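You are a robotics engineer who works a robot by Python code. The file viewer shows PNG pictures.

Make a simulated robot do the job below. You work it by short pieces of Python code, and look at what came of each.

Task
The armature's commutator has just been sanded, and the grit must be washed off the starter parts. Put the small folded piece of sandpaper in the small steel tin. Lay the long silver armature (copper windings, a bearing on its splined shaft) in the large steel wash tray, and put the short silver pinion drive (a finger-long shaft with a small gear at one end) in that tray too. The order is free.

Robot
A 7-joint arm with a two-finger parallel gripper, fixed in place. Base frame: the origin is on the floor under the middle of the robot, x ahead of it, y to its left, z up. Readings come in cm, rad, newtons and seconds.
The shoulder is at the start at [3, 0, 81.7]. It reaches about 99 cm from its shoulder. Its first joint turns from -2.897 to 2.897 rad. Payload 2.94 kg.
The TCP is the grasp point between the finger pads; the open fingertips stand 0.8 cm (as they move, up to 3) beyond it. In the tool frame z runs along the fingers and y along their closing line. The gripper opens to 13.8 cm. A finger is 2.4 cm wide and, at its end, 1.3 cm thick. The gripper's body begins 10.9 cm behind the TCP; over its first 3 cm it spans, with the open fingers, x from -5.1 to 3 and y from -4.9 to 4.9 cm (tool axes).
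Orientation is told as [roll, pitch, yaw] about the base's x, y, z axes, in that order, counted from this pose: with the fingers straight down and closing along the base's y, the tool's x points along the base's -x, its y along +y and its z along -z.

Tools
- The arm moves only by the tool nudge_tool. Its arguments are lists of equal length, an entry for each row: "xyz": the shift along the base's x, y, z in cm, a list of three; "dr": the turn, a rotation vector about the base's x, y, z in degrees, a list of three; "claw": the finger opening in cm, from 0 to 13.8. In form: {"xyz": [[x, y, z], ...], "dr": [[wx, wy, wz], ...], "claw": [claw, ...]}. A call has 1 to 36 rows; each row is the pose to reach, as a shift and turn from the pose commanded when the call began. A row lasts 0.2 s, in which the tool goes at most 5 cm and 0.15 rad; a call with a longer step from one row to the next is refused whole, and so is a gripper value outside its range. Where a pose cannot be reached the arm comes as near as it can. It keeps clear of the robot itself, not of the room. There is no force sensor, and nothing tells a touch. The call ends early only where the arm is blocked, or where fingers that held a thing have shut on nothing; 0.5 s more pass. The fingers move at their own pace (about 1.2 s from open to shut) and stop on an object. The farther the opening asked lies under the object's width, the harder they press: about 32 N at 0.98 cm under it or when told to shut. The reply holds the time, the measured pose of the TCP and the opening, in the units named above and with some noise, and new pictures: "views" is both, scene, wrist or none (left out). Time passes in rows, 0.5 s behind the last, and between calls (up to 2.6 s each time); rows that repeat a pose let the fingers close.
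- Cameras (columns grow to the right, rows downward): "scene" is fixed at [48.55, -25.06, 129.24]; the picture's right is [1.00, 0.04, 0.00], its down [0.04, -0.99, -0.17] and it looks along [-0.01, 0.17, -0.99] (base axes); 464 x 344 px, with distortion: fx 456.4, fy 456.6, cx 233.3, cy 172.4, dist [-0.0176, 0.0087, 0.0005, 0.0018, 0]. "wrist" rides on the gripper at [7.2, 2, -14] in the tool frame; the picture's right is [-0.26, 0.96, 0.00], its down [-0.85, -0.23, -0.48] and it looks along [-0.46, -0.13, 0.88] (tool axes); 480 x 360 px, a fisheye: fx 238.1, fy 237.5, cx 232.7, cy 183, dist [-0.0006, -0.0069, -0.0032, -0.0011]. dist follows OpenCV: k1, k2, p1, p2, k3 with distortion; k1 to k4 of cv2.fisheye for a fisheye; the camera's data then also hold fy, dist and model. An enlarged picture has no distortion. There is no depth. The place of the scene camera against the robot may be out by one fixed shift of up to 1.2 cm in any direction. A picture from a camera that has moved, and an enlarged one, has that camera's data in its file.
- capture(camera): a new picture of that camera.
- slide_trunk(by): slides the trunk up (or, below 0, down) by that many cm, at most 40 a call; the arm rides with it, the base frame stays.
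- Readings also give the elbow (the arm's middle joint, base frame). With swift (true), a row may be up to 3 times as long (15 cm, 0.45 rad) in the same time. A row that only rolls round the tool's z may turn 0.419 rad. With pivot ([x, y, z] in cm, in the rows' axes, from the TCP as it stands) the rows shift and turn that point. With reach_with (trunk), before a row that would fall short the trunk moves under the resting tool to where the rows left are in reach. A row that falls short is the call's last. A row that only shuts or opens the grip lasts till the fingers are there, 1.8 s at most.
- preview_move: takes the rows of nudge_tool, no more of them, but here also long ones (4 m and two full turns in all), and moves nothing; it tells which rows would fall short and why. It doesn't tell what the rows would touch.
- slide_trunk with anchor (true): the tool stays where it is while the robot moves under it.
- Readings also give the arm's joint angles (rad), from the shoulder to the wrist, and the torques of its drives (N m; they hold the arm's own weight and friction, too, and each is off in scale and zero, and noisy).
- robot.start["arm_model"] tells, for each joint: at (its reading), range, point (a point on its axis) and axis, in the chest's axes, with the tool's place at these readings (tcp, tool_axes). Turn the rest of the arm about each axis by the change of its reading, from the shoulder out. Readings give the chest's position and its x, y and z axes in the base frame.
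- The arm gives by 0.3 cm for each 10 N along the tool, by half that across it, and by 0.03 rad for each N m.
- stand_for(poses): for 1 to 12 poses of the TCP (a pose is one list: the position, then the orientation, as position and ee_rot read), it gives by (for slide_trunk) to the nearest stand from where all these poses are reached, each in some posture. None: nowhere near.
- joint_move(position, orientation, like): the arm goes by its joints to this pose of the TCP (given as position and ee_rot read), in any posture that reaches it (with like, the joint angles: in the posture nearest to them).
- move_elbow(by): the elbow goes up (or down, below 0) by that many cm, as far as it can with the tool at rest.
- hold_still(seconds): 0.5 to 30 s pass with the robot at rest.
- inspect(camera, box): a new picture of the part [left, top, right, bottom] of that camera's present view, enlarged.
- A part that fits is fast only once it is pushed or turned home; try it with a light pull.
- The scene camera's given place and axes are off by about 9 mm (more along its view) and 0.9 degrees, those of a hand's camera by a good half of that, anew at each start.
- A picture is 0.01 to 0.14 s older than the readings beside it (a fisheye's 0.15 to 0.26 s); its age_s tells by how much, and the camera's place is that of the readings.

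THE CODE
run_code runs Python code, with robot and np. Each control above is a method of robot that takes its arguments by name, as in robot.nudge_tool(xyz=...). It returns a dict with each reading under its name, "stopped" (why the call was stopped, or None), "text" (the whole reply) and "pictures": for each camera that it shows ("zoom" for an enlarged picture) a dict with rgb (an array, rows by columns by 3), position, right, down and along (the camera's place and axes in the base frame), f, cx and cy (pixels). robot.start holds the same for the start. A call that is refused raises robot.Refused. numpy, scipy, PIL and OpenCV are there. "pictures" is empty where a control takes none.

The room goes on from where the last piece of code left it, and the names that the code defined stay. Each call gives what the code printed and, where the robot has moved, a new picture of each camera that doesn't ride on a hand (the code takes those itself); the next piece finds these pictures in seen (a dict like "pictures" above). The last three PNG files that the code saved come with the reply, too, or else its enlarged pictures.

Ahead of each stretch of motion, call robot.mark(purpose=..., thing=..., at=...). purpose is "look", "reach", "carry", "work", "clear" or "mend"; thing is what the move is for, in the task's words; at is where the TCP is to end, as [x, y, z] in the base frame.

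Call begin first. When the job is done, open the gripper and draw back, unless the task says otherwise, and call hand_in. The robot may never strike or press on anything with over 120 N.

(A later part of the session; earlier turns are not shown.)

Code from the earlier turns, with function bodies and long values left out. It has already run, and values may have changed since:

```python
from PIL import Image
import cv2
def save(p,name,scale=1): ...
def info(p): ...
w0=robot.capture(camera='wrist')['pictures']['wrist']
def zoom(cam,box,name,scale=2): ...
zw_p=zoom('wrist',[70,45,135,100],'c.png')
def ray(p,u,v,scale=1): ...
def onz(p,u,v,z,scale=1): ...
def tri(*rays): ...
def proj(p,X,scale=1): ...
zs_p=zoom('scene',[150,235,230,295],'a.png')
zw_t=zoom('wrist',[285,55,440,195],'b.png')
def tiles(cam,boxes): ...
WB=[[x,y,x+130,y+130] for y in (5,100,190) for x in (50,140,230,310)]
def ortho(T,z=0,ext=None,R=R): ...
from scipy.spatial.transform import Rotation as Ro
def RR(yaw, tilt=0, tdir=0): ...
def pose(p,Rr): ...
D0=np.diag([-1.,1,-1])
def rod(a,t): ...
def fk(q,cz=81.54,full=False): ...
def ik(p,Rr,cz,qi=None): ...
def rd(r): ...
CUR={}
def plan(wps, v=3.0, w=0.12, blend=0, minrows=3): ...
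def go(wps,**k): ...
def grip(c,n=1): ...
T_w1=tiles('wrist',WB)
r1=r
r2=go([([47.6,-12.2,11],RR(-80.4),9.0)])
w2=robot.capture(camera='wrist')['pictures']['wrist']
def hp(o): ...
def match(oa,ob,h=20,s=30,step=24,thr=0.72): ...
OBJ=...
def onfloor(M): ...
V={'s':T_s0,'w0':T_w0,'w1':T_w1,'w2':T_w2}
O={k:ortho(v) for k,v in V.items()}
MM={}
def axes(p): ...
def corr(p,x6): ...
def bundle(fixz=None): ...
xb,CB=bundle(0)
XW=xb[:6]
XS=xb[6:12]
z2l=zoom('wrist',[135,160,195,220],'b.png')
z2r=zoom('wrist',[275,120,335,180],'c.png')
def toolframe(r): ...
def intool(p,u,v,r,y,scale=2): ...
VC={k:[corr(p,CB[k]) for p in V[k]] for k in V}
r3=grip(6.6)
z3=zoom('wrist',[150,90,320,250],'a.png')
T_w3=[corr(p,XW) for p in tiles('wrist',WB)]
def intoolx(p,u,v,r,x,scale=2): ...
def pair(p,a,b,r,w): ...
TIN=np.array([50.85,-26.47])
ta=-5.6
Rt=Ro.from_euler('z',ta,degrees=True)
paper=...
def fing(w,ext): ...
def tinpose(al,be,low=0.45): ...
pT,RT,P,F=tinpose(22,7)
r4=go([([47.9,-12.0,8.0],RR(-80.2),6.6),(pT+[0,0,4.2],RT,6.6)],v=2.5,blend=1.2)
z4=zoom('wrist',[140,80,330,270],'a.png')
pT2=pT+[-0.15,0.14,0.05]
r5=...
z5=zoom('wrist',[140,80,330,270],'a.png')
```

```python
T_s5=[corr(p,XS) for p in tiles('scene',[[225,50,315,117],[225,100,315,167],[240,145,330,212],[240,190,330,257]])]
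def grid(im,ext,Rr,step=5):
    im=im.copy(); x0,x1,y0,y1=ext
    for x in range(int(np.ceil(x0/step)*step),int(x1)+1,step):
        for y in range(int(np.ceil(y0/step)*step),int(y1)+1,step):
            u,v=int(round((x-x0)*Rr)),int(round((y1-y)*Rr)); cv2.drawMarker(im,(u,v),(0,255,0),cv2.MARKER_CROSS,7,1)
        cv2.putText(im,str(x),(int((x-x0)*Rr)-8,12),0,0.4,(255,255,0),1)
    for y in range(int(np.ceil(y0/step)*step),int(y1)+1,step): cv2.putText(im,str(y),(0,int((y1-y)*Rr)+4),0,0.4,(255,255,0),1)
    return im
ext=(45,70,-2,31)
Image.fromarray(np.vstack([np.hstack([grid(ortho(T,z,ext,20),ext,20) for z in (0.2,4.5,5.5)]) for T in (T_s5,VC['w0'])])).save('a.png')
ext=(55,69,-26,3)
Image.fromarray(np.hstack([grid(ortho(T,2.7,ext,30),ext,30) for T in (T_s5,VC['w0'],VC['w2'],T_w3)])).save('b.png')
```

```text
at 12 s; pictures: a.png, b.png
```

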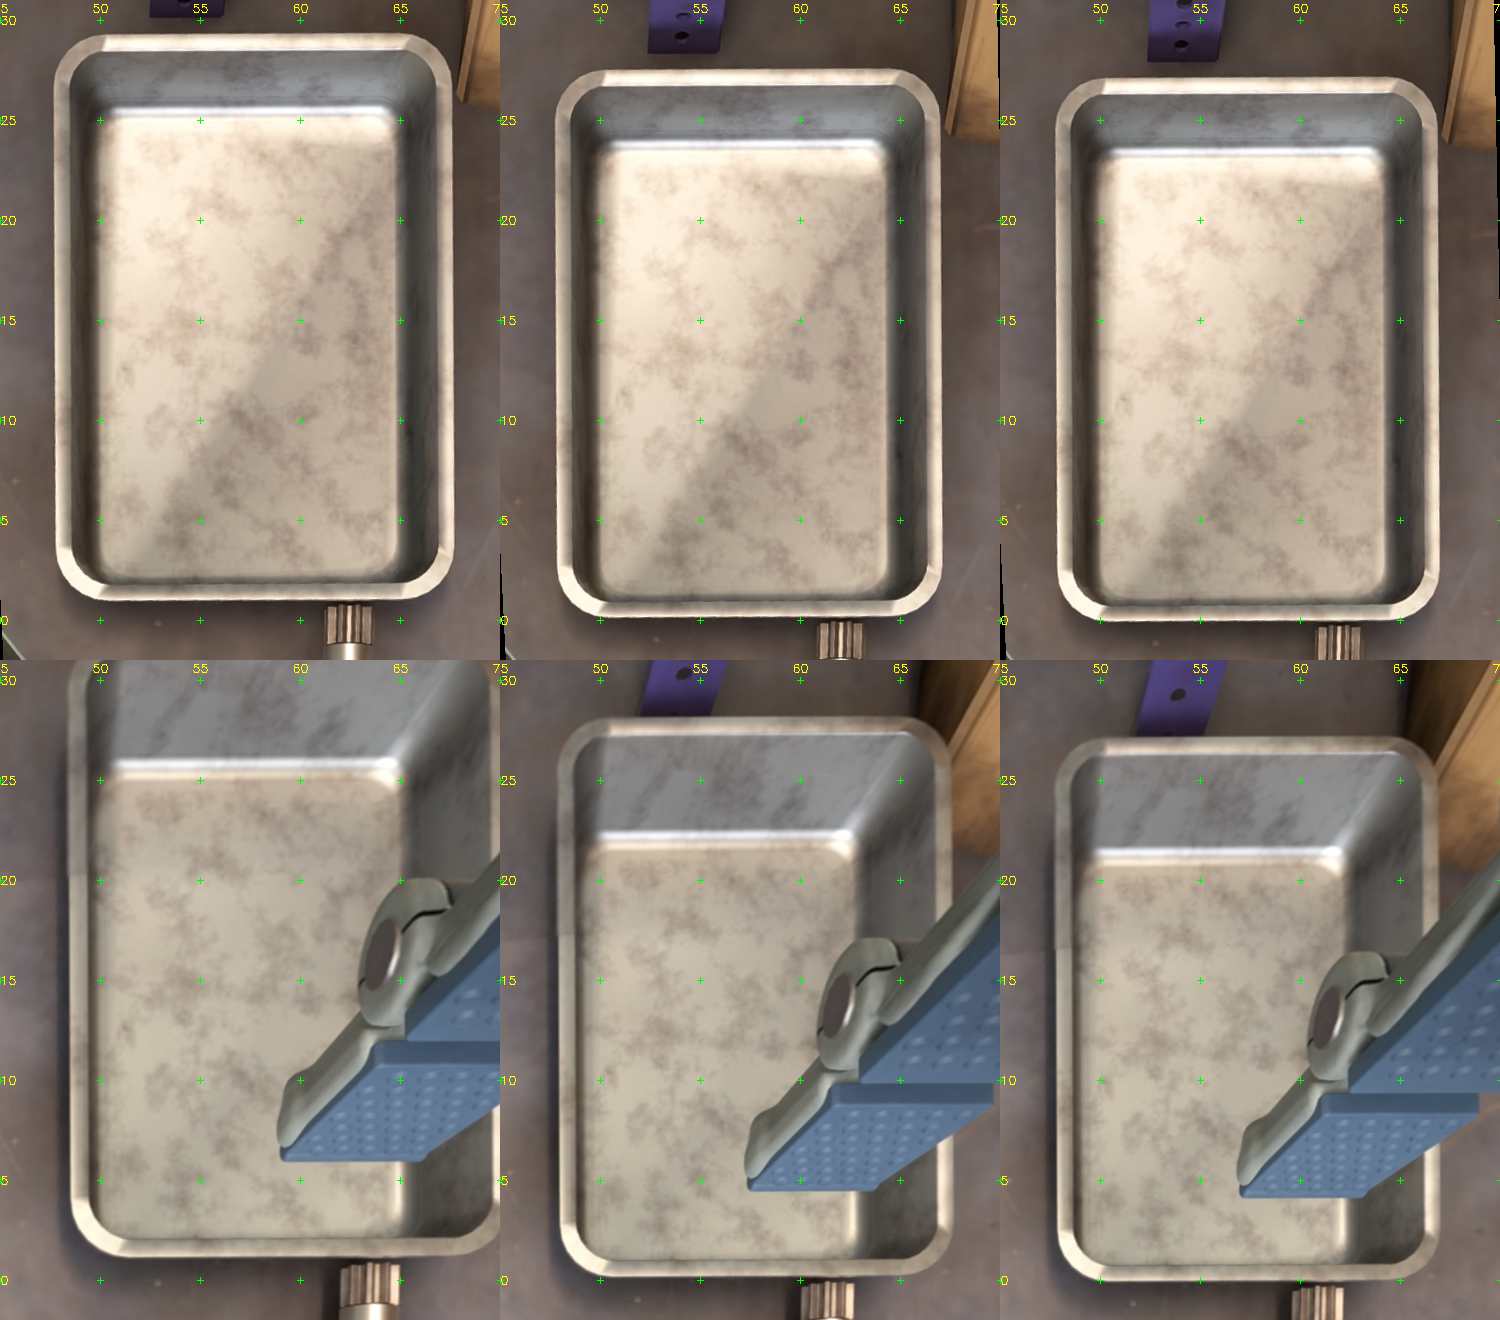

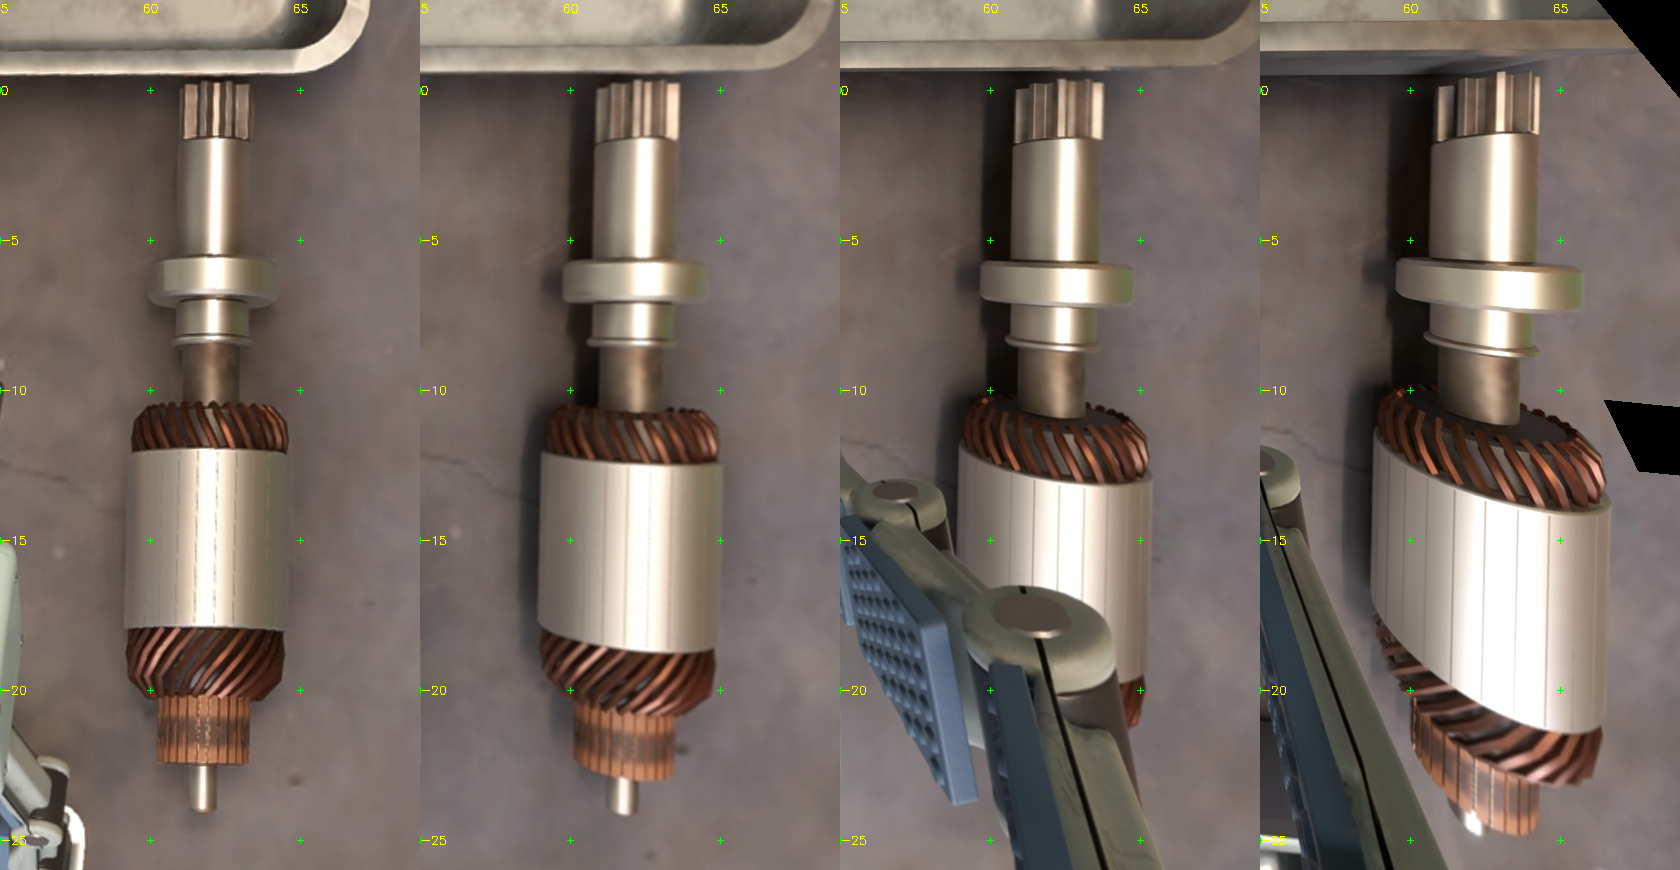

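```python
Z4=corr(z4,XW);Z5=corr(z5,XW)
print('6.67',intoolx(Z4,222,425,r4,1.17),intoolx(Z4,636,313,r4,1.17),pair(Z4,(222,425),(636,313),r4,6.8))
print('7.7',intoolx(Z5,667,308,r5,1.17))
print('9.0',intoolx(corr(z2l,XW),492,125,r2,1.17),intoolx(corr(z2r,XW),168,290,r2,1.17))
print('13.8',intoolx(corr(zw_t,XW),159,629,robot.start,1.17))
AC=np.array([61.95,-13.9,2.7]); aa=-1.1
for be in (12,14,16,18,20,22,25):
    b=np.radians(be); d=(2.7-(3.4+1.3)*np.sin(b)-0.15)/np.cos(b)
    Rr=RR(-90+aa,be,aa); a=Rr.apply([0,0,-1]); p=AC-(2.95-d)*a
    q,e=ik(p,Rr,78.15); print(be,round(d,2),p,q,round(e,2))
    pv=robot.preview_move(xyz=[[0,0,6],list(p-7*a-CUR['p']),list(p-CUR['p'])],dr=[[0,0,0]]+[list(np.degrees((Rr*CUR['R'].inv()).as_rotvec()))]*2,claw=[7.7,7,7]); print('    ',pv['text'].split('\n')[0][:130])
```

```text
6.67 [ 1.17 -3.62  2.25] [1.17 3.2  2.4 ] (array([ 1.18, -3.61,  2.23]), array([1.23, 3.19, 2.23]))
7.7 [1.17 3.82 2.77]
9.0 [ 1.17 -4.65  2.15] [1.17 4.42 2.21]
13.8 [1.17 7.25 1.03]
12 1.61 [ 61.67 -13.89   4.01] [0.25 2.06 0.   0.47 0.12 0.39 1.23] 1.64
     would fall short: row 3 (row 3: joint 2 at its end (1 is at the shoulder); short by 2.1 cm and 0.0 rad; no clear posture reaches t
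14 1.46 [ 61.59 -13.89   4.15] [0.26 2.06 0.   0.48 0.16 0.35 1.19] 1.12
     would fall short: row 3 (row 3: joint 2 at its end (1 is at the shoulder); short by 1.4 cm and 0.0 rad; no clear posture reaches t
16 1.31 [ 61.5  -13.89   4.28] [0.26 2.06 0.   0.5  0.21 0.31 1.13] 0.63
     would fall short: row 3 (row 3: joint 2 at its end (1 is at the shoulder); short by 0.8 cm and 0.0 rad; no clear posture reaches t
18 1.15 [ 61.4  -13.89   4.41] [0.27 2.06 0.   0.52 0.29 0.26 1.05] 0.17
     every row is in reach
20 1.0 [ 61.28 -13.89   4.53] [0.29 2.04 0.03 0.59 0.36 0.19 0.94] 0.0
     every row is in reach
22 0.85 [ 61.16 -13.88   4.65] [ 0.38  2.03  0.23  0.66 -0.22  0.11  1.29] 0.0
     every row is in reach
25 0.62 [ 60.97 -13.88   4.81] [ 0.41  2.01  0.24  0.74 -0.74  0.    1.78] 0.0
     every row is in reach
at 12 s; pictures: scene
```

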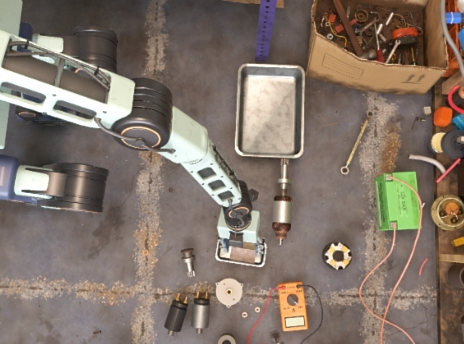

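```python
be=21; RA=RR(-90+aa,be,aa); aA=RA.apply([0,0,-1]); pA=AC-(2.8-0.95)*aA; print(pA)
robot.mark(purpose='reach',thing='armature',at=pA.round(2).tolist())
r6=go([(CUR['p']+[0,0,6.5],RT,7.7),(pA-7*aA,RA,7.2)],v=2.5,blend=0.8)
T_w6=tiles('wrist',WB)
w6=robot.capture(camera='wrist')['pictures']['wrist']; save(w6,'a.png',2)
z6s=zoom('scene',[200,170,340,275],'b.png')
z6=zoom('wrist',[150,90,320,250],'c.png')
```

```text
[ 61.29 -13.89   4.43]
11 rows; cmd [ 58.78 -13.84  10.96] [0.367, 0.0, -1.59]
{'stopped': None, 't': 14.3, 'position': [58.9, -13.89, 11.01], 'ee_rot': [0.368, -0.001, -1.588], 'gripper_width': 7.37, 'joint angles': [0.361, 1.73, 0.103, 1.133, -0.436, -0.073, 1.634], 'joint torques': [0.99, -21.87, 2.25, -3.82, -0.18, -0.54, 0.0], 'trunk travel left (down, up)': [0.0, 45.4], 'chest position': [0.06, -0.01, 77.96]}
b.png (348, 464, 3) {'position': array([ 48.55, -25.06, 129.24]), 'right': array([1.  , 0.04, 0.  ]), 'down': array([ 0.04, -0.99, -0.17]), 'along': array([-0.01,  0.17, -0.99]), 'f': 1512.0, 'cx': 110.6, 'cy': 7.9, 'age_s': 0.103}
c.png (480, 480, 3) {'position': array([55.84, -6.46, 24.83]), 'right': array([ 0.9 , -0.28,  0.35]), 'down': array([-0.4 , -0.84,  0.36]), 'along': array([ 0.19, -0.46, -0.86]), 'f': 607.7, 'cx': 232.6, 'cy': 279.5, 'age_s': 0.187}
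at 14 s; pictures: scene, a.png, b.png, c.png
```

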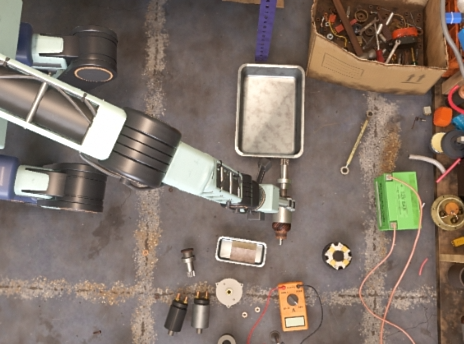

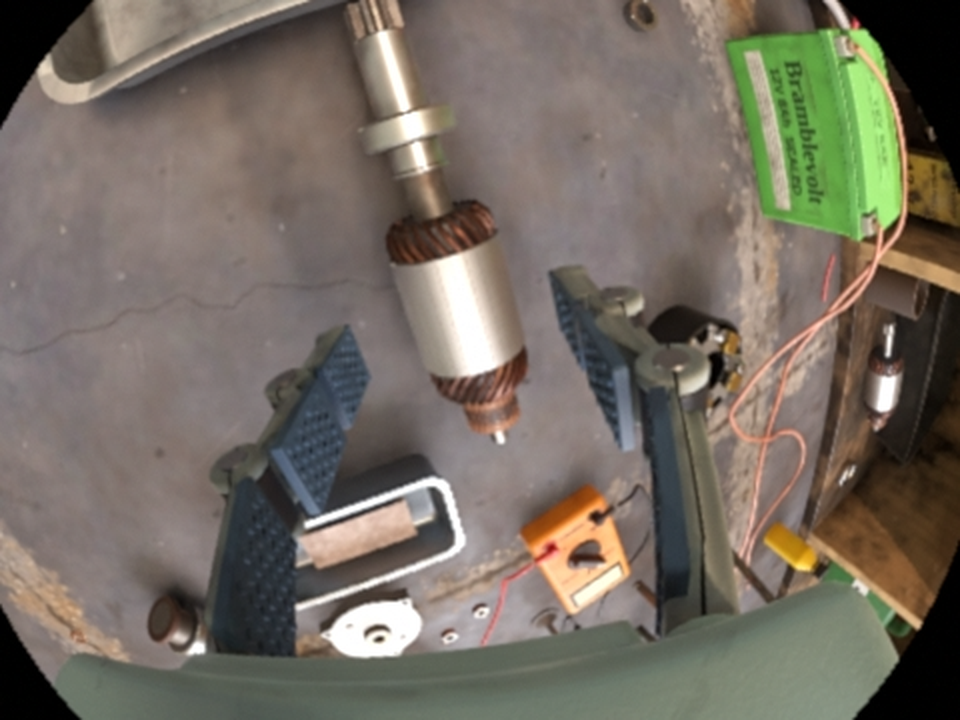

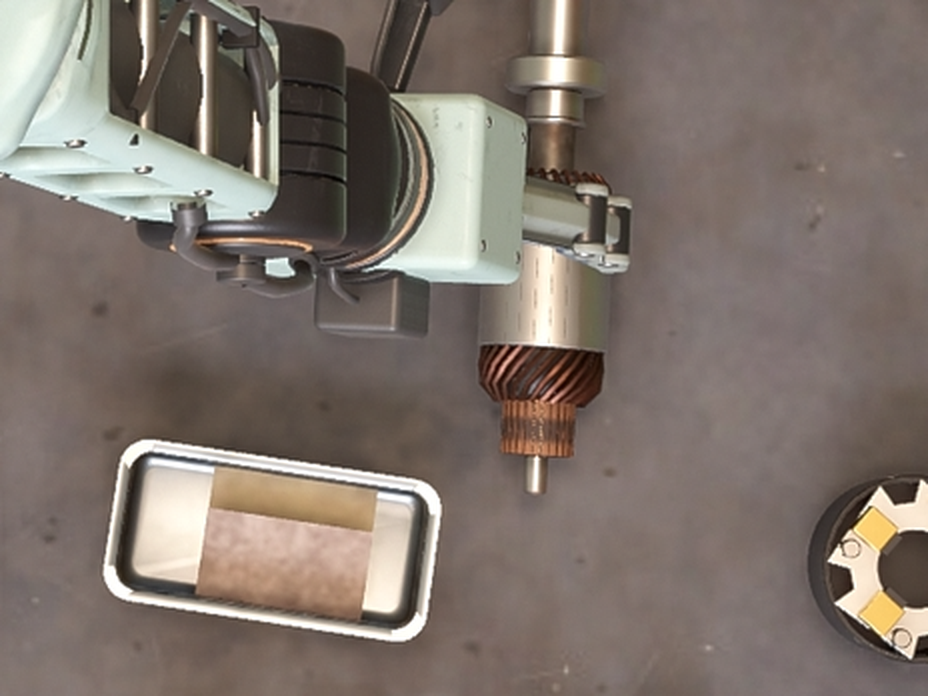

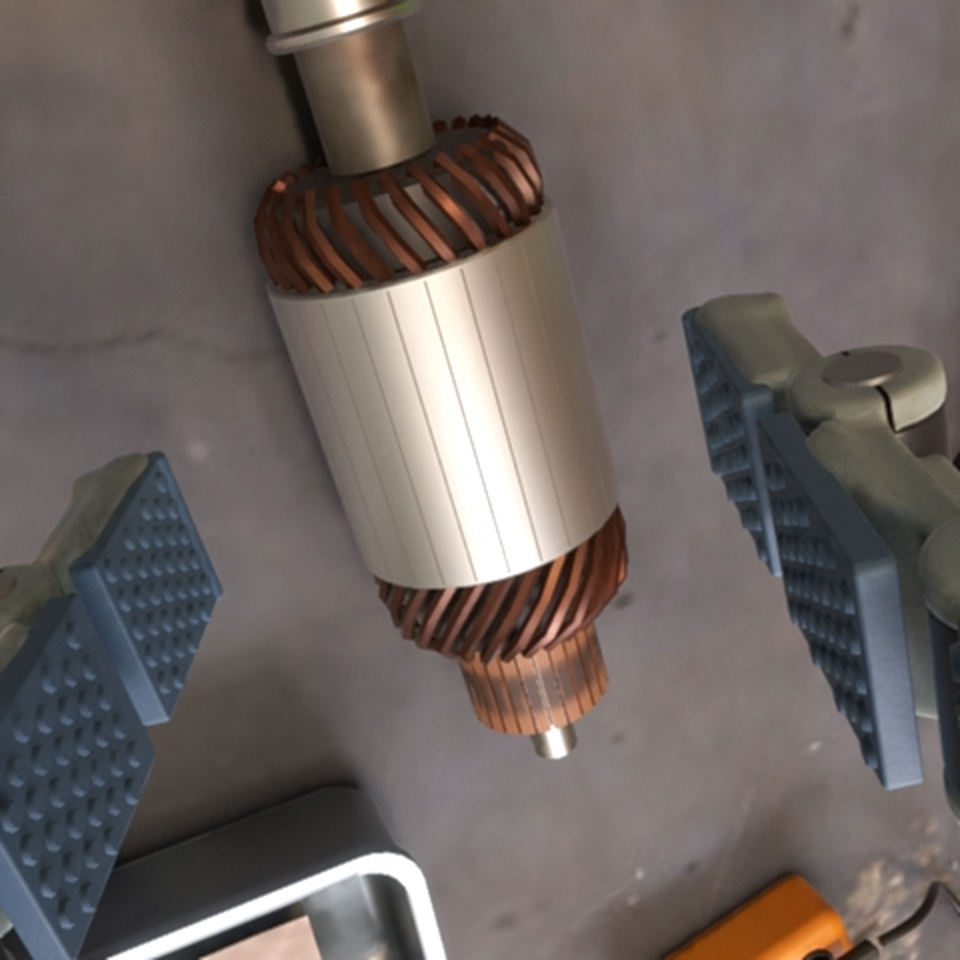

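```python
V['w6']=T_w6; O['w6']=ortho(T_w6); OBJ.append((42,60,-36,-21))
for a,b in [('w6','s'),('w0','w6'),('w2','w6')]:
    MM[a,b]=onfloor(match(O[a],O[b])); print(a,b,len(MM[a,b]))
xf,Cf=bundle(); xb2,CB2=bundle(0)
# mean nominal hand-eye
HE=[]
for p,r in [(w0,robot.start),(T_w1[0],r1),(w2,r2),(z3,r3),(z4,r4),(z5,r5),(z6,r6)]:
    t,Rm=toolframe(r); HE.append(np.r_[Rm.T@(p['position']-t),Ro.from_matrix(Rm.T@axes(p)).as_rotvec()])
HE=np.array(HE); print(HE[:,:3]); he=HE.mean(0)
def ascam(p,X):
    q=dict(p); q['position']=he[:3]; q['right'],q['down'],q['along']=Ro.from_rotvec(he[3:]).as_matrix().T; return corr(q,X)
def onx(p,u,v,x): o,d=ray(p,u,v,2); return o+d*(x-o[0])/d[0]
XW=xb2[:6]; XS=xb2[6:12]
print('7.37',onx(ascam(z6,XW),163,451,1.2),onx(ascam(z6,XW),682,313,1.2),onx(ascam(z6,XW),223,592,-1.2))
print('13.8',onx(ascam(zw_t,XW),159,629,1.2))
Z6=corr(z6,CB2['w6'])
def cyl(p,L,Rr,rad):
    ns=[]
    for a,b in (L,Rr):
        o,d1=ray(p,*a,2);_,d2=ray(p,*b,2); n=np.cross(d1,d2); n/=np.linalg.norm(n); ns.append(n*np.sign(n[0]))
    return o+np.linalg.solve(np.array([ns[0],ns[1],[0,1,0]]),[rad,-rad,-13.9-o[1]])
print(cyl(Z6,[(267,292),(372,572)],[(554,208),(620,500)],2.7))
```

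```text
w6 s 76
w0 w6 89
w2 w6 64
wrist [0.25 0.33 0.72] [ 0.2   0.3  -0.08] sd [0.05 0.09 0.18] scene [ 1.11 -0.9   0.37] [-0.73 -0.5  -0.38] floor 0.71 0.28 med res [0.01, 0.009, 0.011, 0.004, 0.009, 0.009, 0.016, 0.012, 0.018]
wrist [0.22 0.12 1.12] [ 0.2   0.34 -0.14] sd [0.06 0.05 0.13] scene [ 1.14 -0.8   0.05] [-0.73 -0.5  -0.45] floor 0.0 0.0 med res [0.01, 0.009, 0.011, 0.005, 0.009, 0.009, 0.015, 0.011, 0.015]
[[  7.37   2.08 -13.97]
 [  7.32   2.   -14.02]
 [  7.3    1.91 -13.98]
 [  7.34   2.02 -13.89]
 [  7.18   1.78 -14.1 ]
 [  7.39   1.87 -14.05]
 [  7.36   2.   -14.05]]
7.37 [ 1.2  -3.8   2.75] [1.2  3.64 2.97] [-1.2  -3.8   2.81]
13.8 [1.2  6.95 1.1 ]
[ 61.92 -13.9    2.25]
at 14 s; pictures: none, as the robot has not moved
```

```python
XW=(xb[:6]+xb2[:6])/2; XS=xb[6:12]
pA=np.array([61.2,-13.85,4.45])
r7=go([(pA,RA,6.8)],v=1.8)
if r7: r7=grip(4.2)
z7=zoom('wrist',[130,50,340,260],'a.png')
z7s=zoom('scene',[215,145,355,250],'b.png')
```

```text
7 rows; cmd [ 61.2  -13.85   4.45] [0.367, 0.0, -1.59]
{'stopped': None, 't': 15.9, 'position': [61.1, -14.07, 4.53], 'ee_rot': [0.363, 0.002, -1.592], 'gripper_width': 6.79, 'joint angles': [0.407, 2.04, 0.307, 0.628, -0.506, 0.161, 1.485], 'joint torques': [-0.09, -22.17, 2.5, -5.16, 0.02, -0.52, 0.06], 'trunk travel left (down, up)': [0.0, 45.3], 'chest position': [0.06, -0.01, 77.96]}
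{'stopped': None, 't': 16.7, 'position': [61.3, -13.98, 4.62], 'ee_rot': [0.367, 0.0, -1.588], 'gripper_width': 5.38, 'joint angles': [0.407, 2.04, 0.305, 0.63, -0.506, 0.157, 1.487], 'joint torques': [0.77, -20.44, 2.4, -4.28, -0.05, -0.11, 0.05], 'trunk travel left (down, up)': [0.0, 45.3], 'chest position': [0.05, -0.01, 77.96]}
a.png (480, 480, 3) {'position': array([58.22, -6.64, 18.37]), 'right': array([ 0.9 , -0.28,  0.35]), 'down': array([-0.4 , -0.84,  0.36]), 'along': array([ 0.19, -0.46, -0.87]), 'f': 447.2, 'cx': 233.6, 'cy': 311.7, 'age_s': 0.192}
b.png (348, 464, 3) {'position': array([ 48.55, -25.06, 129.24]), 'right': array([1.  , 0.04, 0.  ]), 'down': array([ 0.04, -0.99, -0.17]), 'along': array([-0.01,  0.17, -0.99]), 'f': 1512.0, 'cx': 60.7, 'cy': 90.8, 'age_s': 0.074}
at 17 s; pictures: scene, a.png, b.png
```

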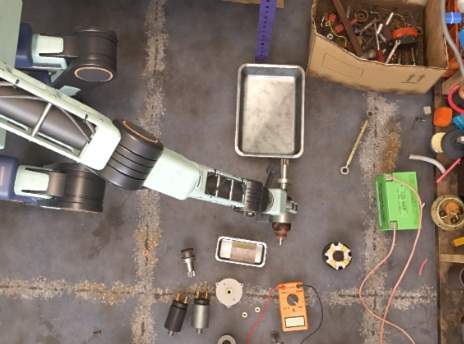

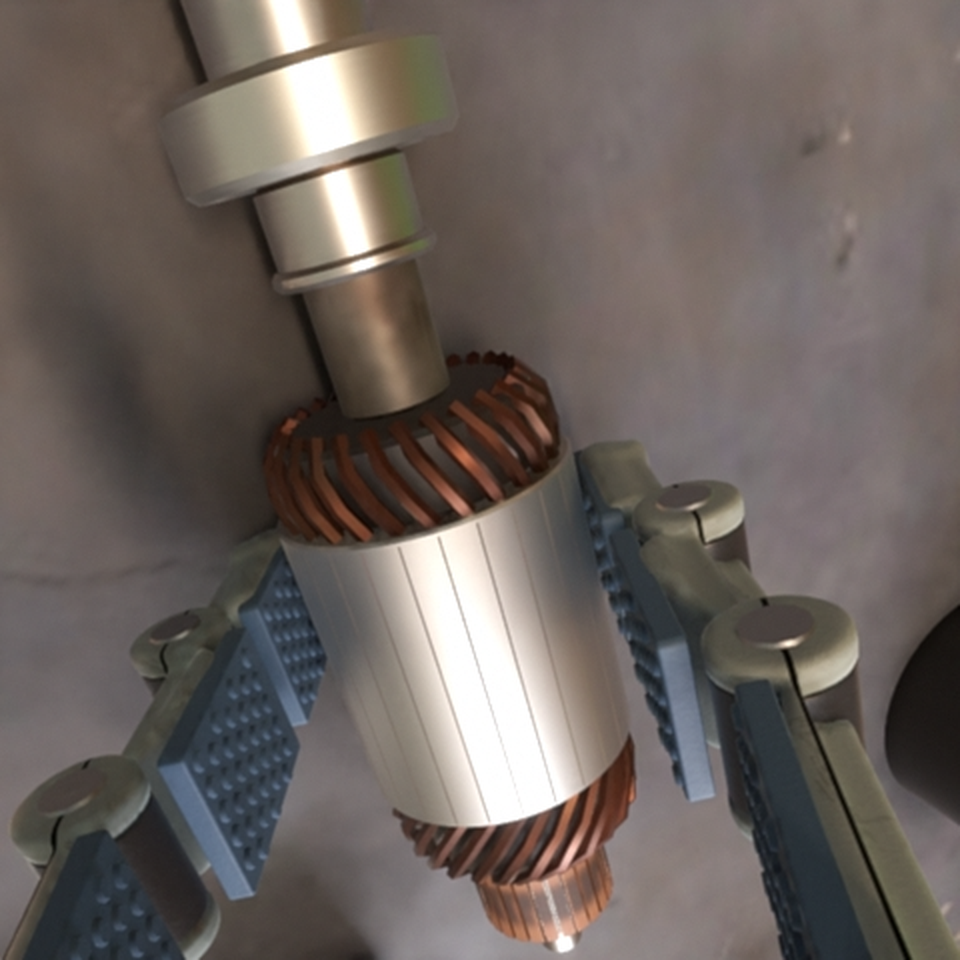

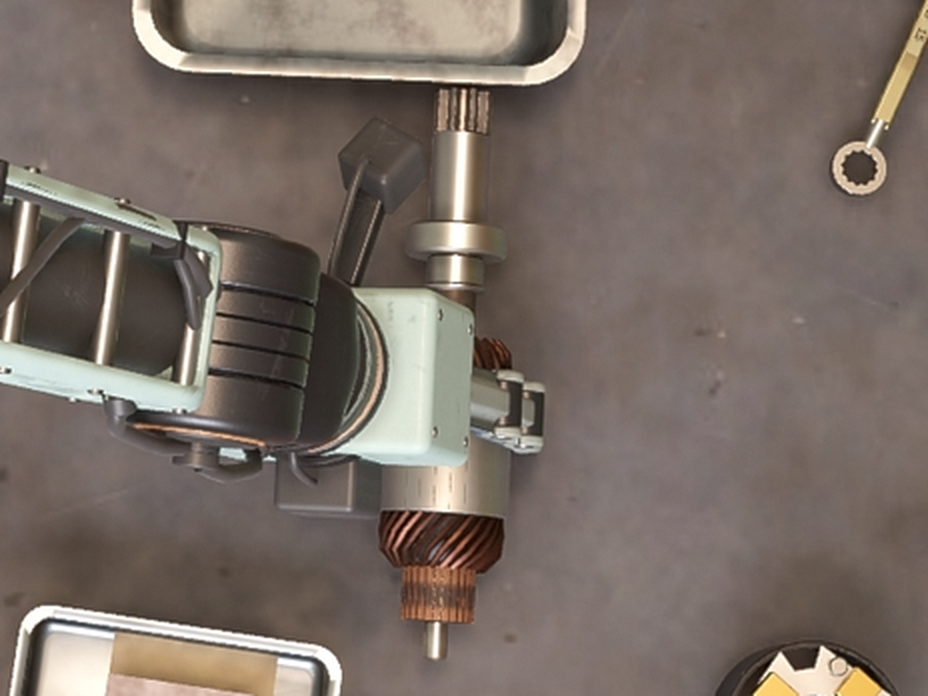

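```python
robot.mark(purpose='carry',thing='armature',at=[57.7,11.5,4.9])
r8=go([(pA+[0,-1.3,0.9],RA,4.2),(pA+[0,-1.5,3.2],RA,4.2)],v=1.3,blend=0.5)
z8=zoom('wrist',[130,50,340,260],'a.png')
z8s=zoom('scene',[215,145,355,250],'b.png')
w8=robot.capture(camera='wrist')['pictures']['wrist']; save(w8,'c.png',2)
```

```text
6 rows; cmd [ 61.2  -15.35   7.65] [0.367, 0.0, -1.59]
{'stopped': None, 't': 18.8, 'position': [61.08, -15.41, 7.71], 'ee_rot': [0.362, 0.001, -1.59], 'gripper_width': 5.38, 'joint angles': [0.428, 1.899, 0.236, 0.827, -0.483, 0.099, 1.52], 'joint torques': [0.6, -29.09, 4.2, -7.92, -0.08, -1.6, 0.02], 'trunk travel left (down, up)': [0.0, 45.3], 'chest position': [0.0, -0.04, 78.0]}
a.png (480, 480, 3) {'position': array([58.04, -7.93, 21.53]), 'right': array([ 0.9 , -0.28,  0.34]), 'down': array([-0.4 , -0.84,  0.36]), 'along': array([ 0.19, -0.46, -0.87]), 'f': 447.2, 'cx': 233.6, 'cy': 311.7, 'age_s': 0.182}
b.png (348, 464, 3) {'position': array([ 48.55, -25.06, 129.24]), 'right': array([1.  , 0.04, 0.  ]), 'down': array([ 0.04, -0.99, -0.17]), 'along': array([-0.01,  0.17, -0.99]), 'f': 1512.0, 'cx': 60.7, 'cy': 90.8, 'age_s': 0.097}
at 19 s; pictures: scene, a.png, b.png, c.png
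```

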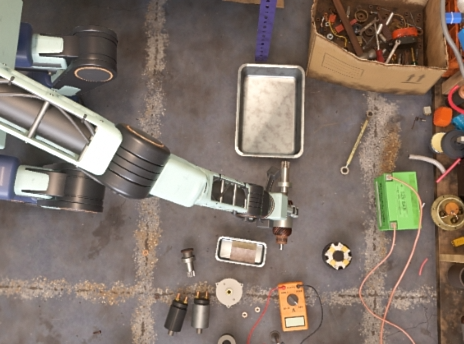

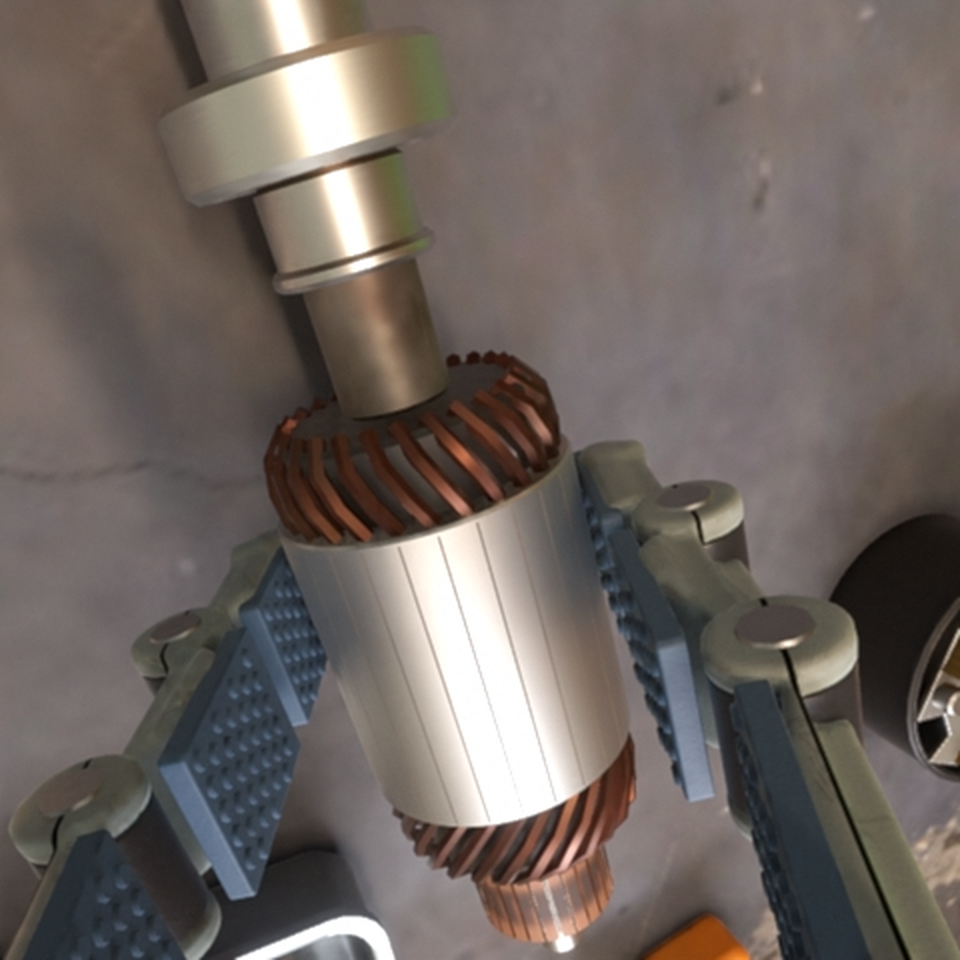

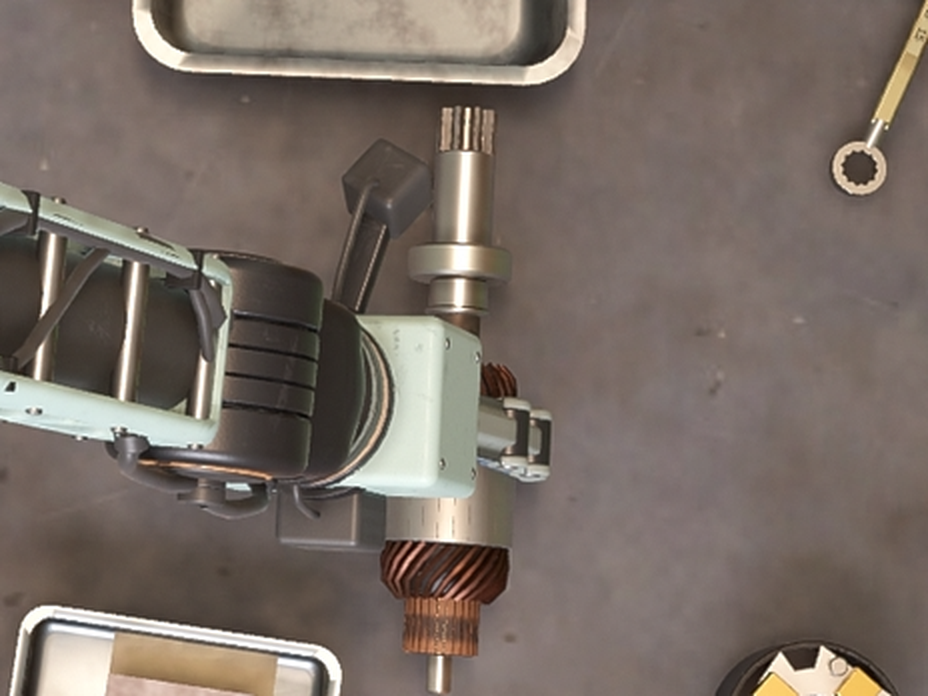

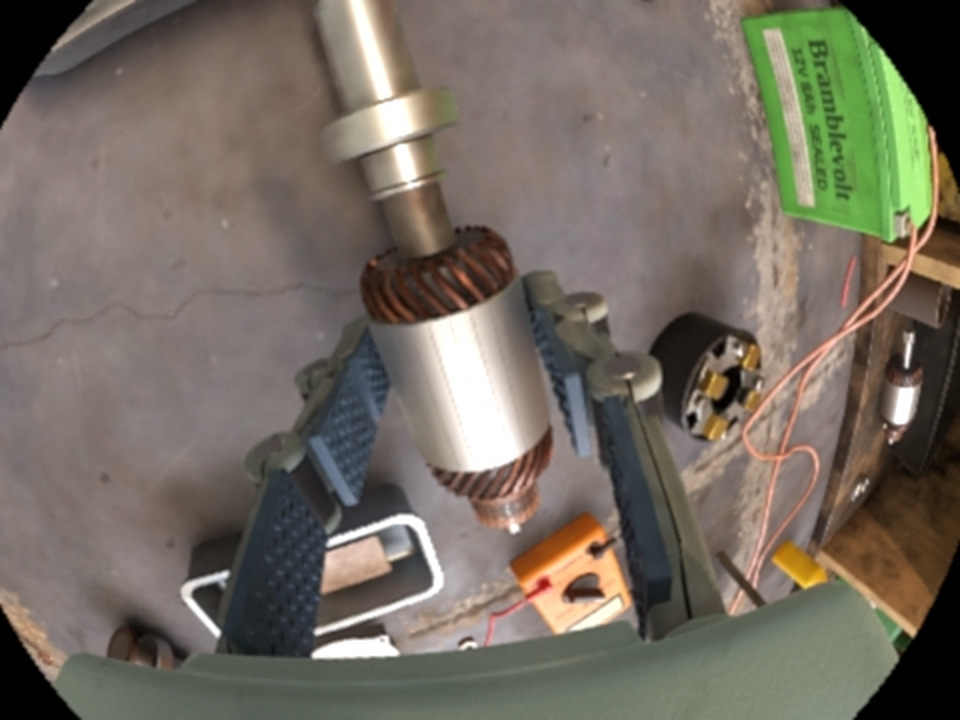

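```python
psi=27; RB=RR(-90+psi,16,psi); aB=RB.apply([0,0,-1]); GB=np.array([58.59,11.55,2.9]); pB=GB-2.03*aB; print(pB,ik(pB,RB,78.15))
r9=go([(pA+[0,-1.5,8.6],RA,4.2),(pB+[0,0,7.2],RB,4.2)],v=2.6,w=0.08,blend=0.8)
T_s9=[corr(p,XS) for p in tiles('scene',[[225,50,315,117],[225,100,315,167]])]
ext=(45,70,-2,31)
Image.fromarray(np.hstack([grid(ortho(T_s9,z,ext,28),ext,28) for z in (5.5,10.1)])).save('a.png')
w9=robot.capture(camera='wrist')['pictures']['wrist']; save(w9,'c.png',2)
```

```text
[58.09 11.3   4.85] (array([-0.06,  1.95,  0.19,  0.8 , -0.32,  0.14,  1.38]), np.float64(2.8023344184607495e-08))
15 rows; cmd [58.09 11.3  12.05] [0.279, 0.0, -1.1]
{'stopped': None, 't': 22.4, 'position': [57.94, 11.17, 11.94], 'ee_rot': [0.282, 0.003, -1.098], 'gripper_width': 5.38, 'joint angles': [-0.063, 1.688, 0.136, 1.164, -0.358, 0.037, 1.484], 'joint torques': [-0.13, -29.45, 3.19, -6.18, 0.03, -1.41, 0.06], 'trunk travel left (down, up)': [0.0, 45.3], 'chest position': [0.0, -0.02, 78.0]}
at 22 s; pictures: scene, a.png, c.png
```

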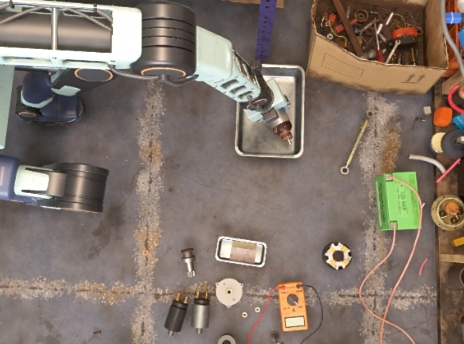

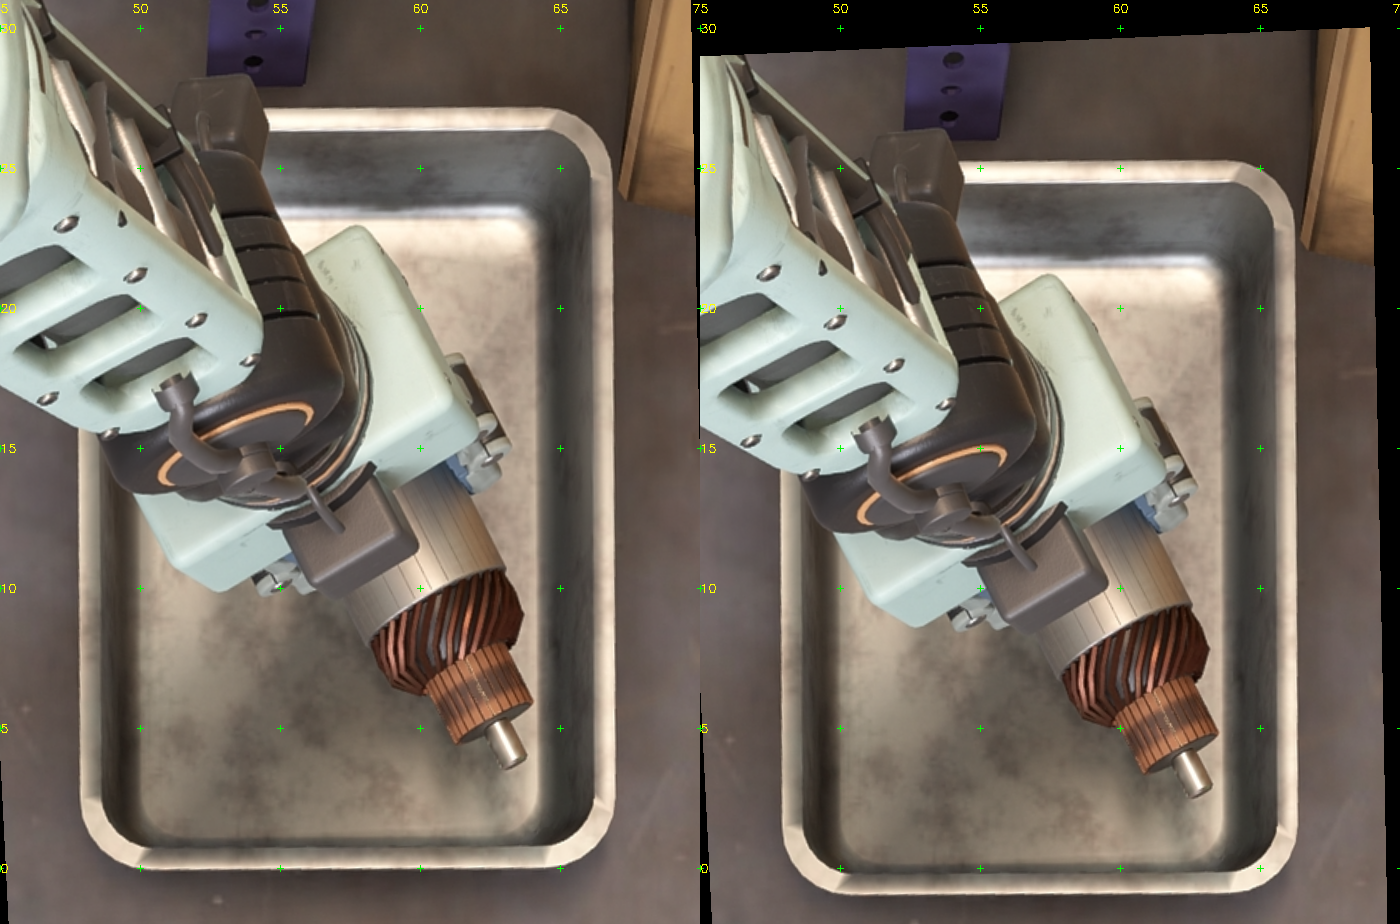

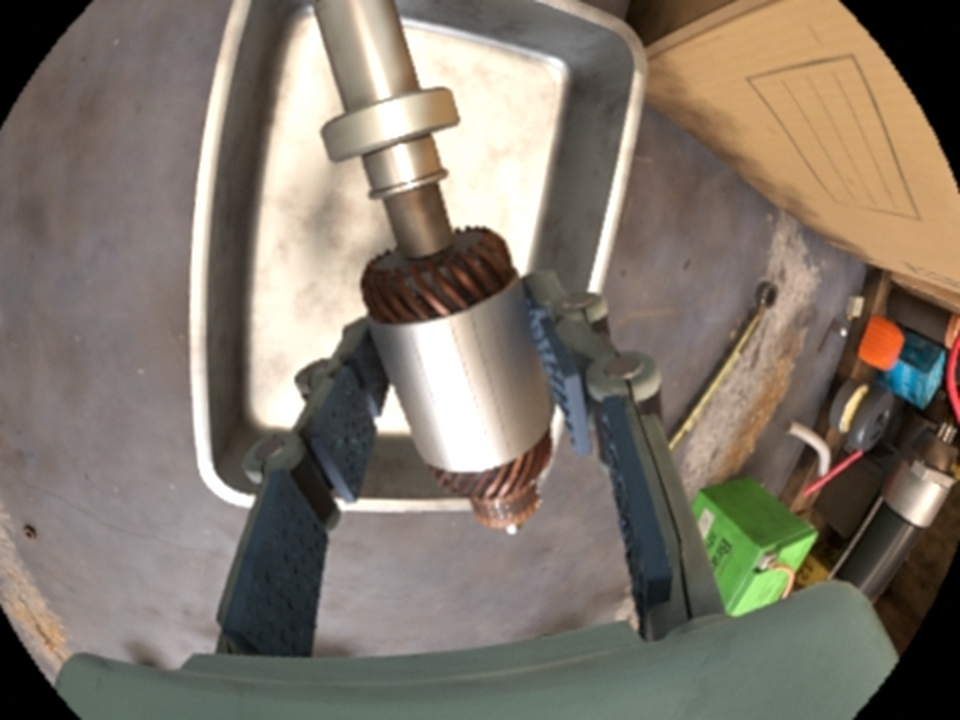

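```python
pB2=pB+[0.3,0,-0.05]
r10=go([(pB2,RB,4.2)],v=1.4)
w10=robot.capture(camera='wrist')['pictures']['wrist']; save(w10,'c.png',2)
T_s10=[corr(p,XS) for p in tiles('scene',[[225,50,315,117],[225,100,315,167]])]
Image.fromarray(np.hstack([grid(ortho(T_s10,z,ext,28),ext,28) for z in (5.5,2.9)])).save('a.png')
```

```text
8 rows; cmd [58.39 11.3   4.8 ] [0.279, 0.0, -1.1]
{'stopped': None, 't': 24.4, 'position': [58.34, 11.31, 5.0], 'ee_rot': [0.276, 0.001, -1.097], 'gripper_width': 5.38, 'joint angles': [-0.047, 1.944, 0.211, 0.805, -0.372, 0.154, 1.405], 'joint torques': [-0.05, -27.0, 3.5, -6.52, 0.07, -1.03, 0.05], 'trunk travel left (down, up)': [0.0, 45.3], 'chest position': [-0.02, -0.02, 78.01]}
at 24 s; pictures: scene, c.png, a.png
```

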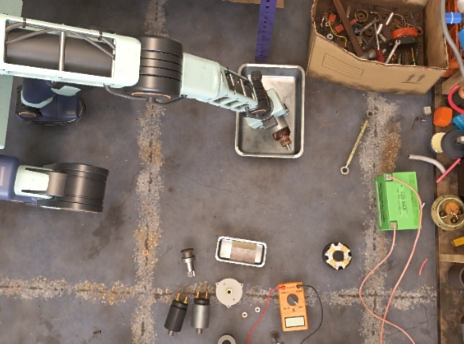

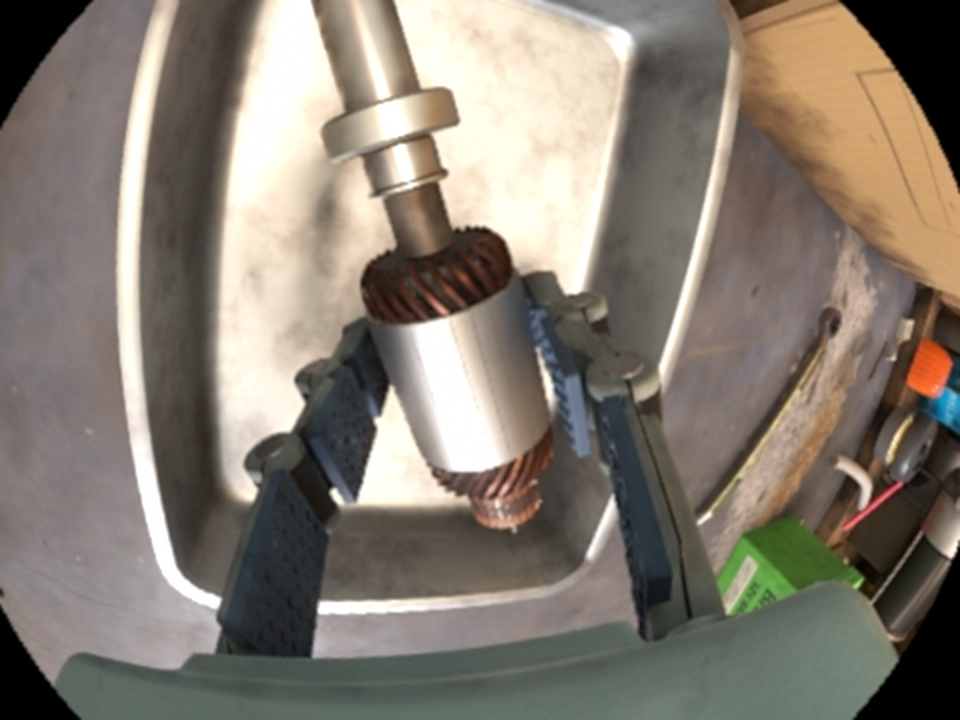

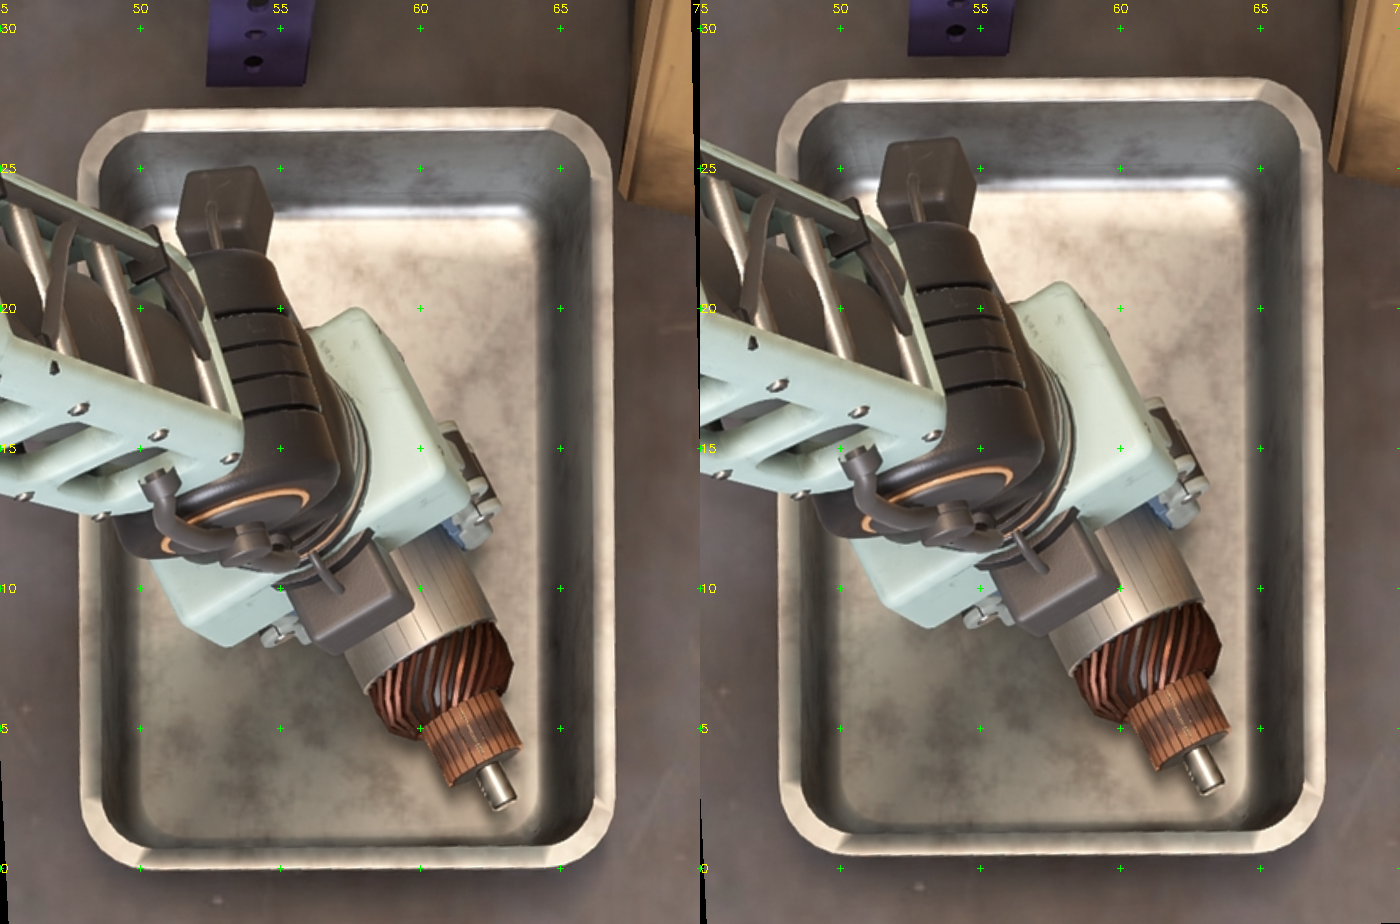

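```python
robot.mark(purpose='clear',thing='armature',at=(pB2-8*aB).round(2).tolist())
r11=robot.nudge_tool(xyz=[[0,0,-0.12]]*3,dr=[[0,0,0]]*3,claw=[5.0,5.8,6.8]); CUR['p']=CUR['p']+[0,0,-0.12]; CUR['c']=6.8; rd(r11)
w11=robot.capture(camera='wrist')['pictures']['wrist']; save(w11,'c.png',2)
zp=corr(robot.inspect(camera='scene',box=[150,235,230,295])['pictures']['zoom'],XS)
e2=(30,42,-37,-23)
Image.fromarray(np.hstack([grid(ortho(T,1.9,e2,45),e2,45,2) for T in ([zp],[corr(zw_p,CB['w0'])])])).save('a.png')
A=corr(zw_p,CB['w0']); S=corr(zs_p,XS)
print('cap centre',tri(ray(A,656,452,2),ray(S,429,168,2)))
```

```text
{'stopped': None, 't': 25.6, 'position': [58.46, 11.37, 4.64], 'ee_rot': [0.278, 0.001, -1.097], 'gripper_width': 6.8, 'joint angles': [-0.049, 1.96, 0.215, 0.782, -0.37, 0.161, 1.4], 'joint torques': [0.01, -22.77, 3.06, -5.07, 0.0, -0.49, -0.01], 'trunk travel left (down, up)': [0.0, 45.3], 'chest position': [0.05, -0.07, 78.05]}
cap centre (array([ 35.84, -26.63,   2.62]), [0.02, 0.02])
at 26 s; pictures: scene, c.png, a.png
```

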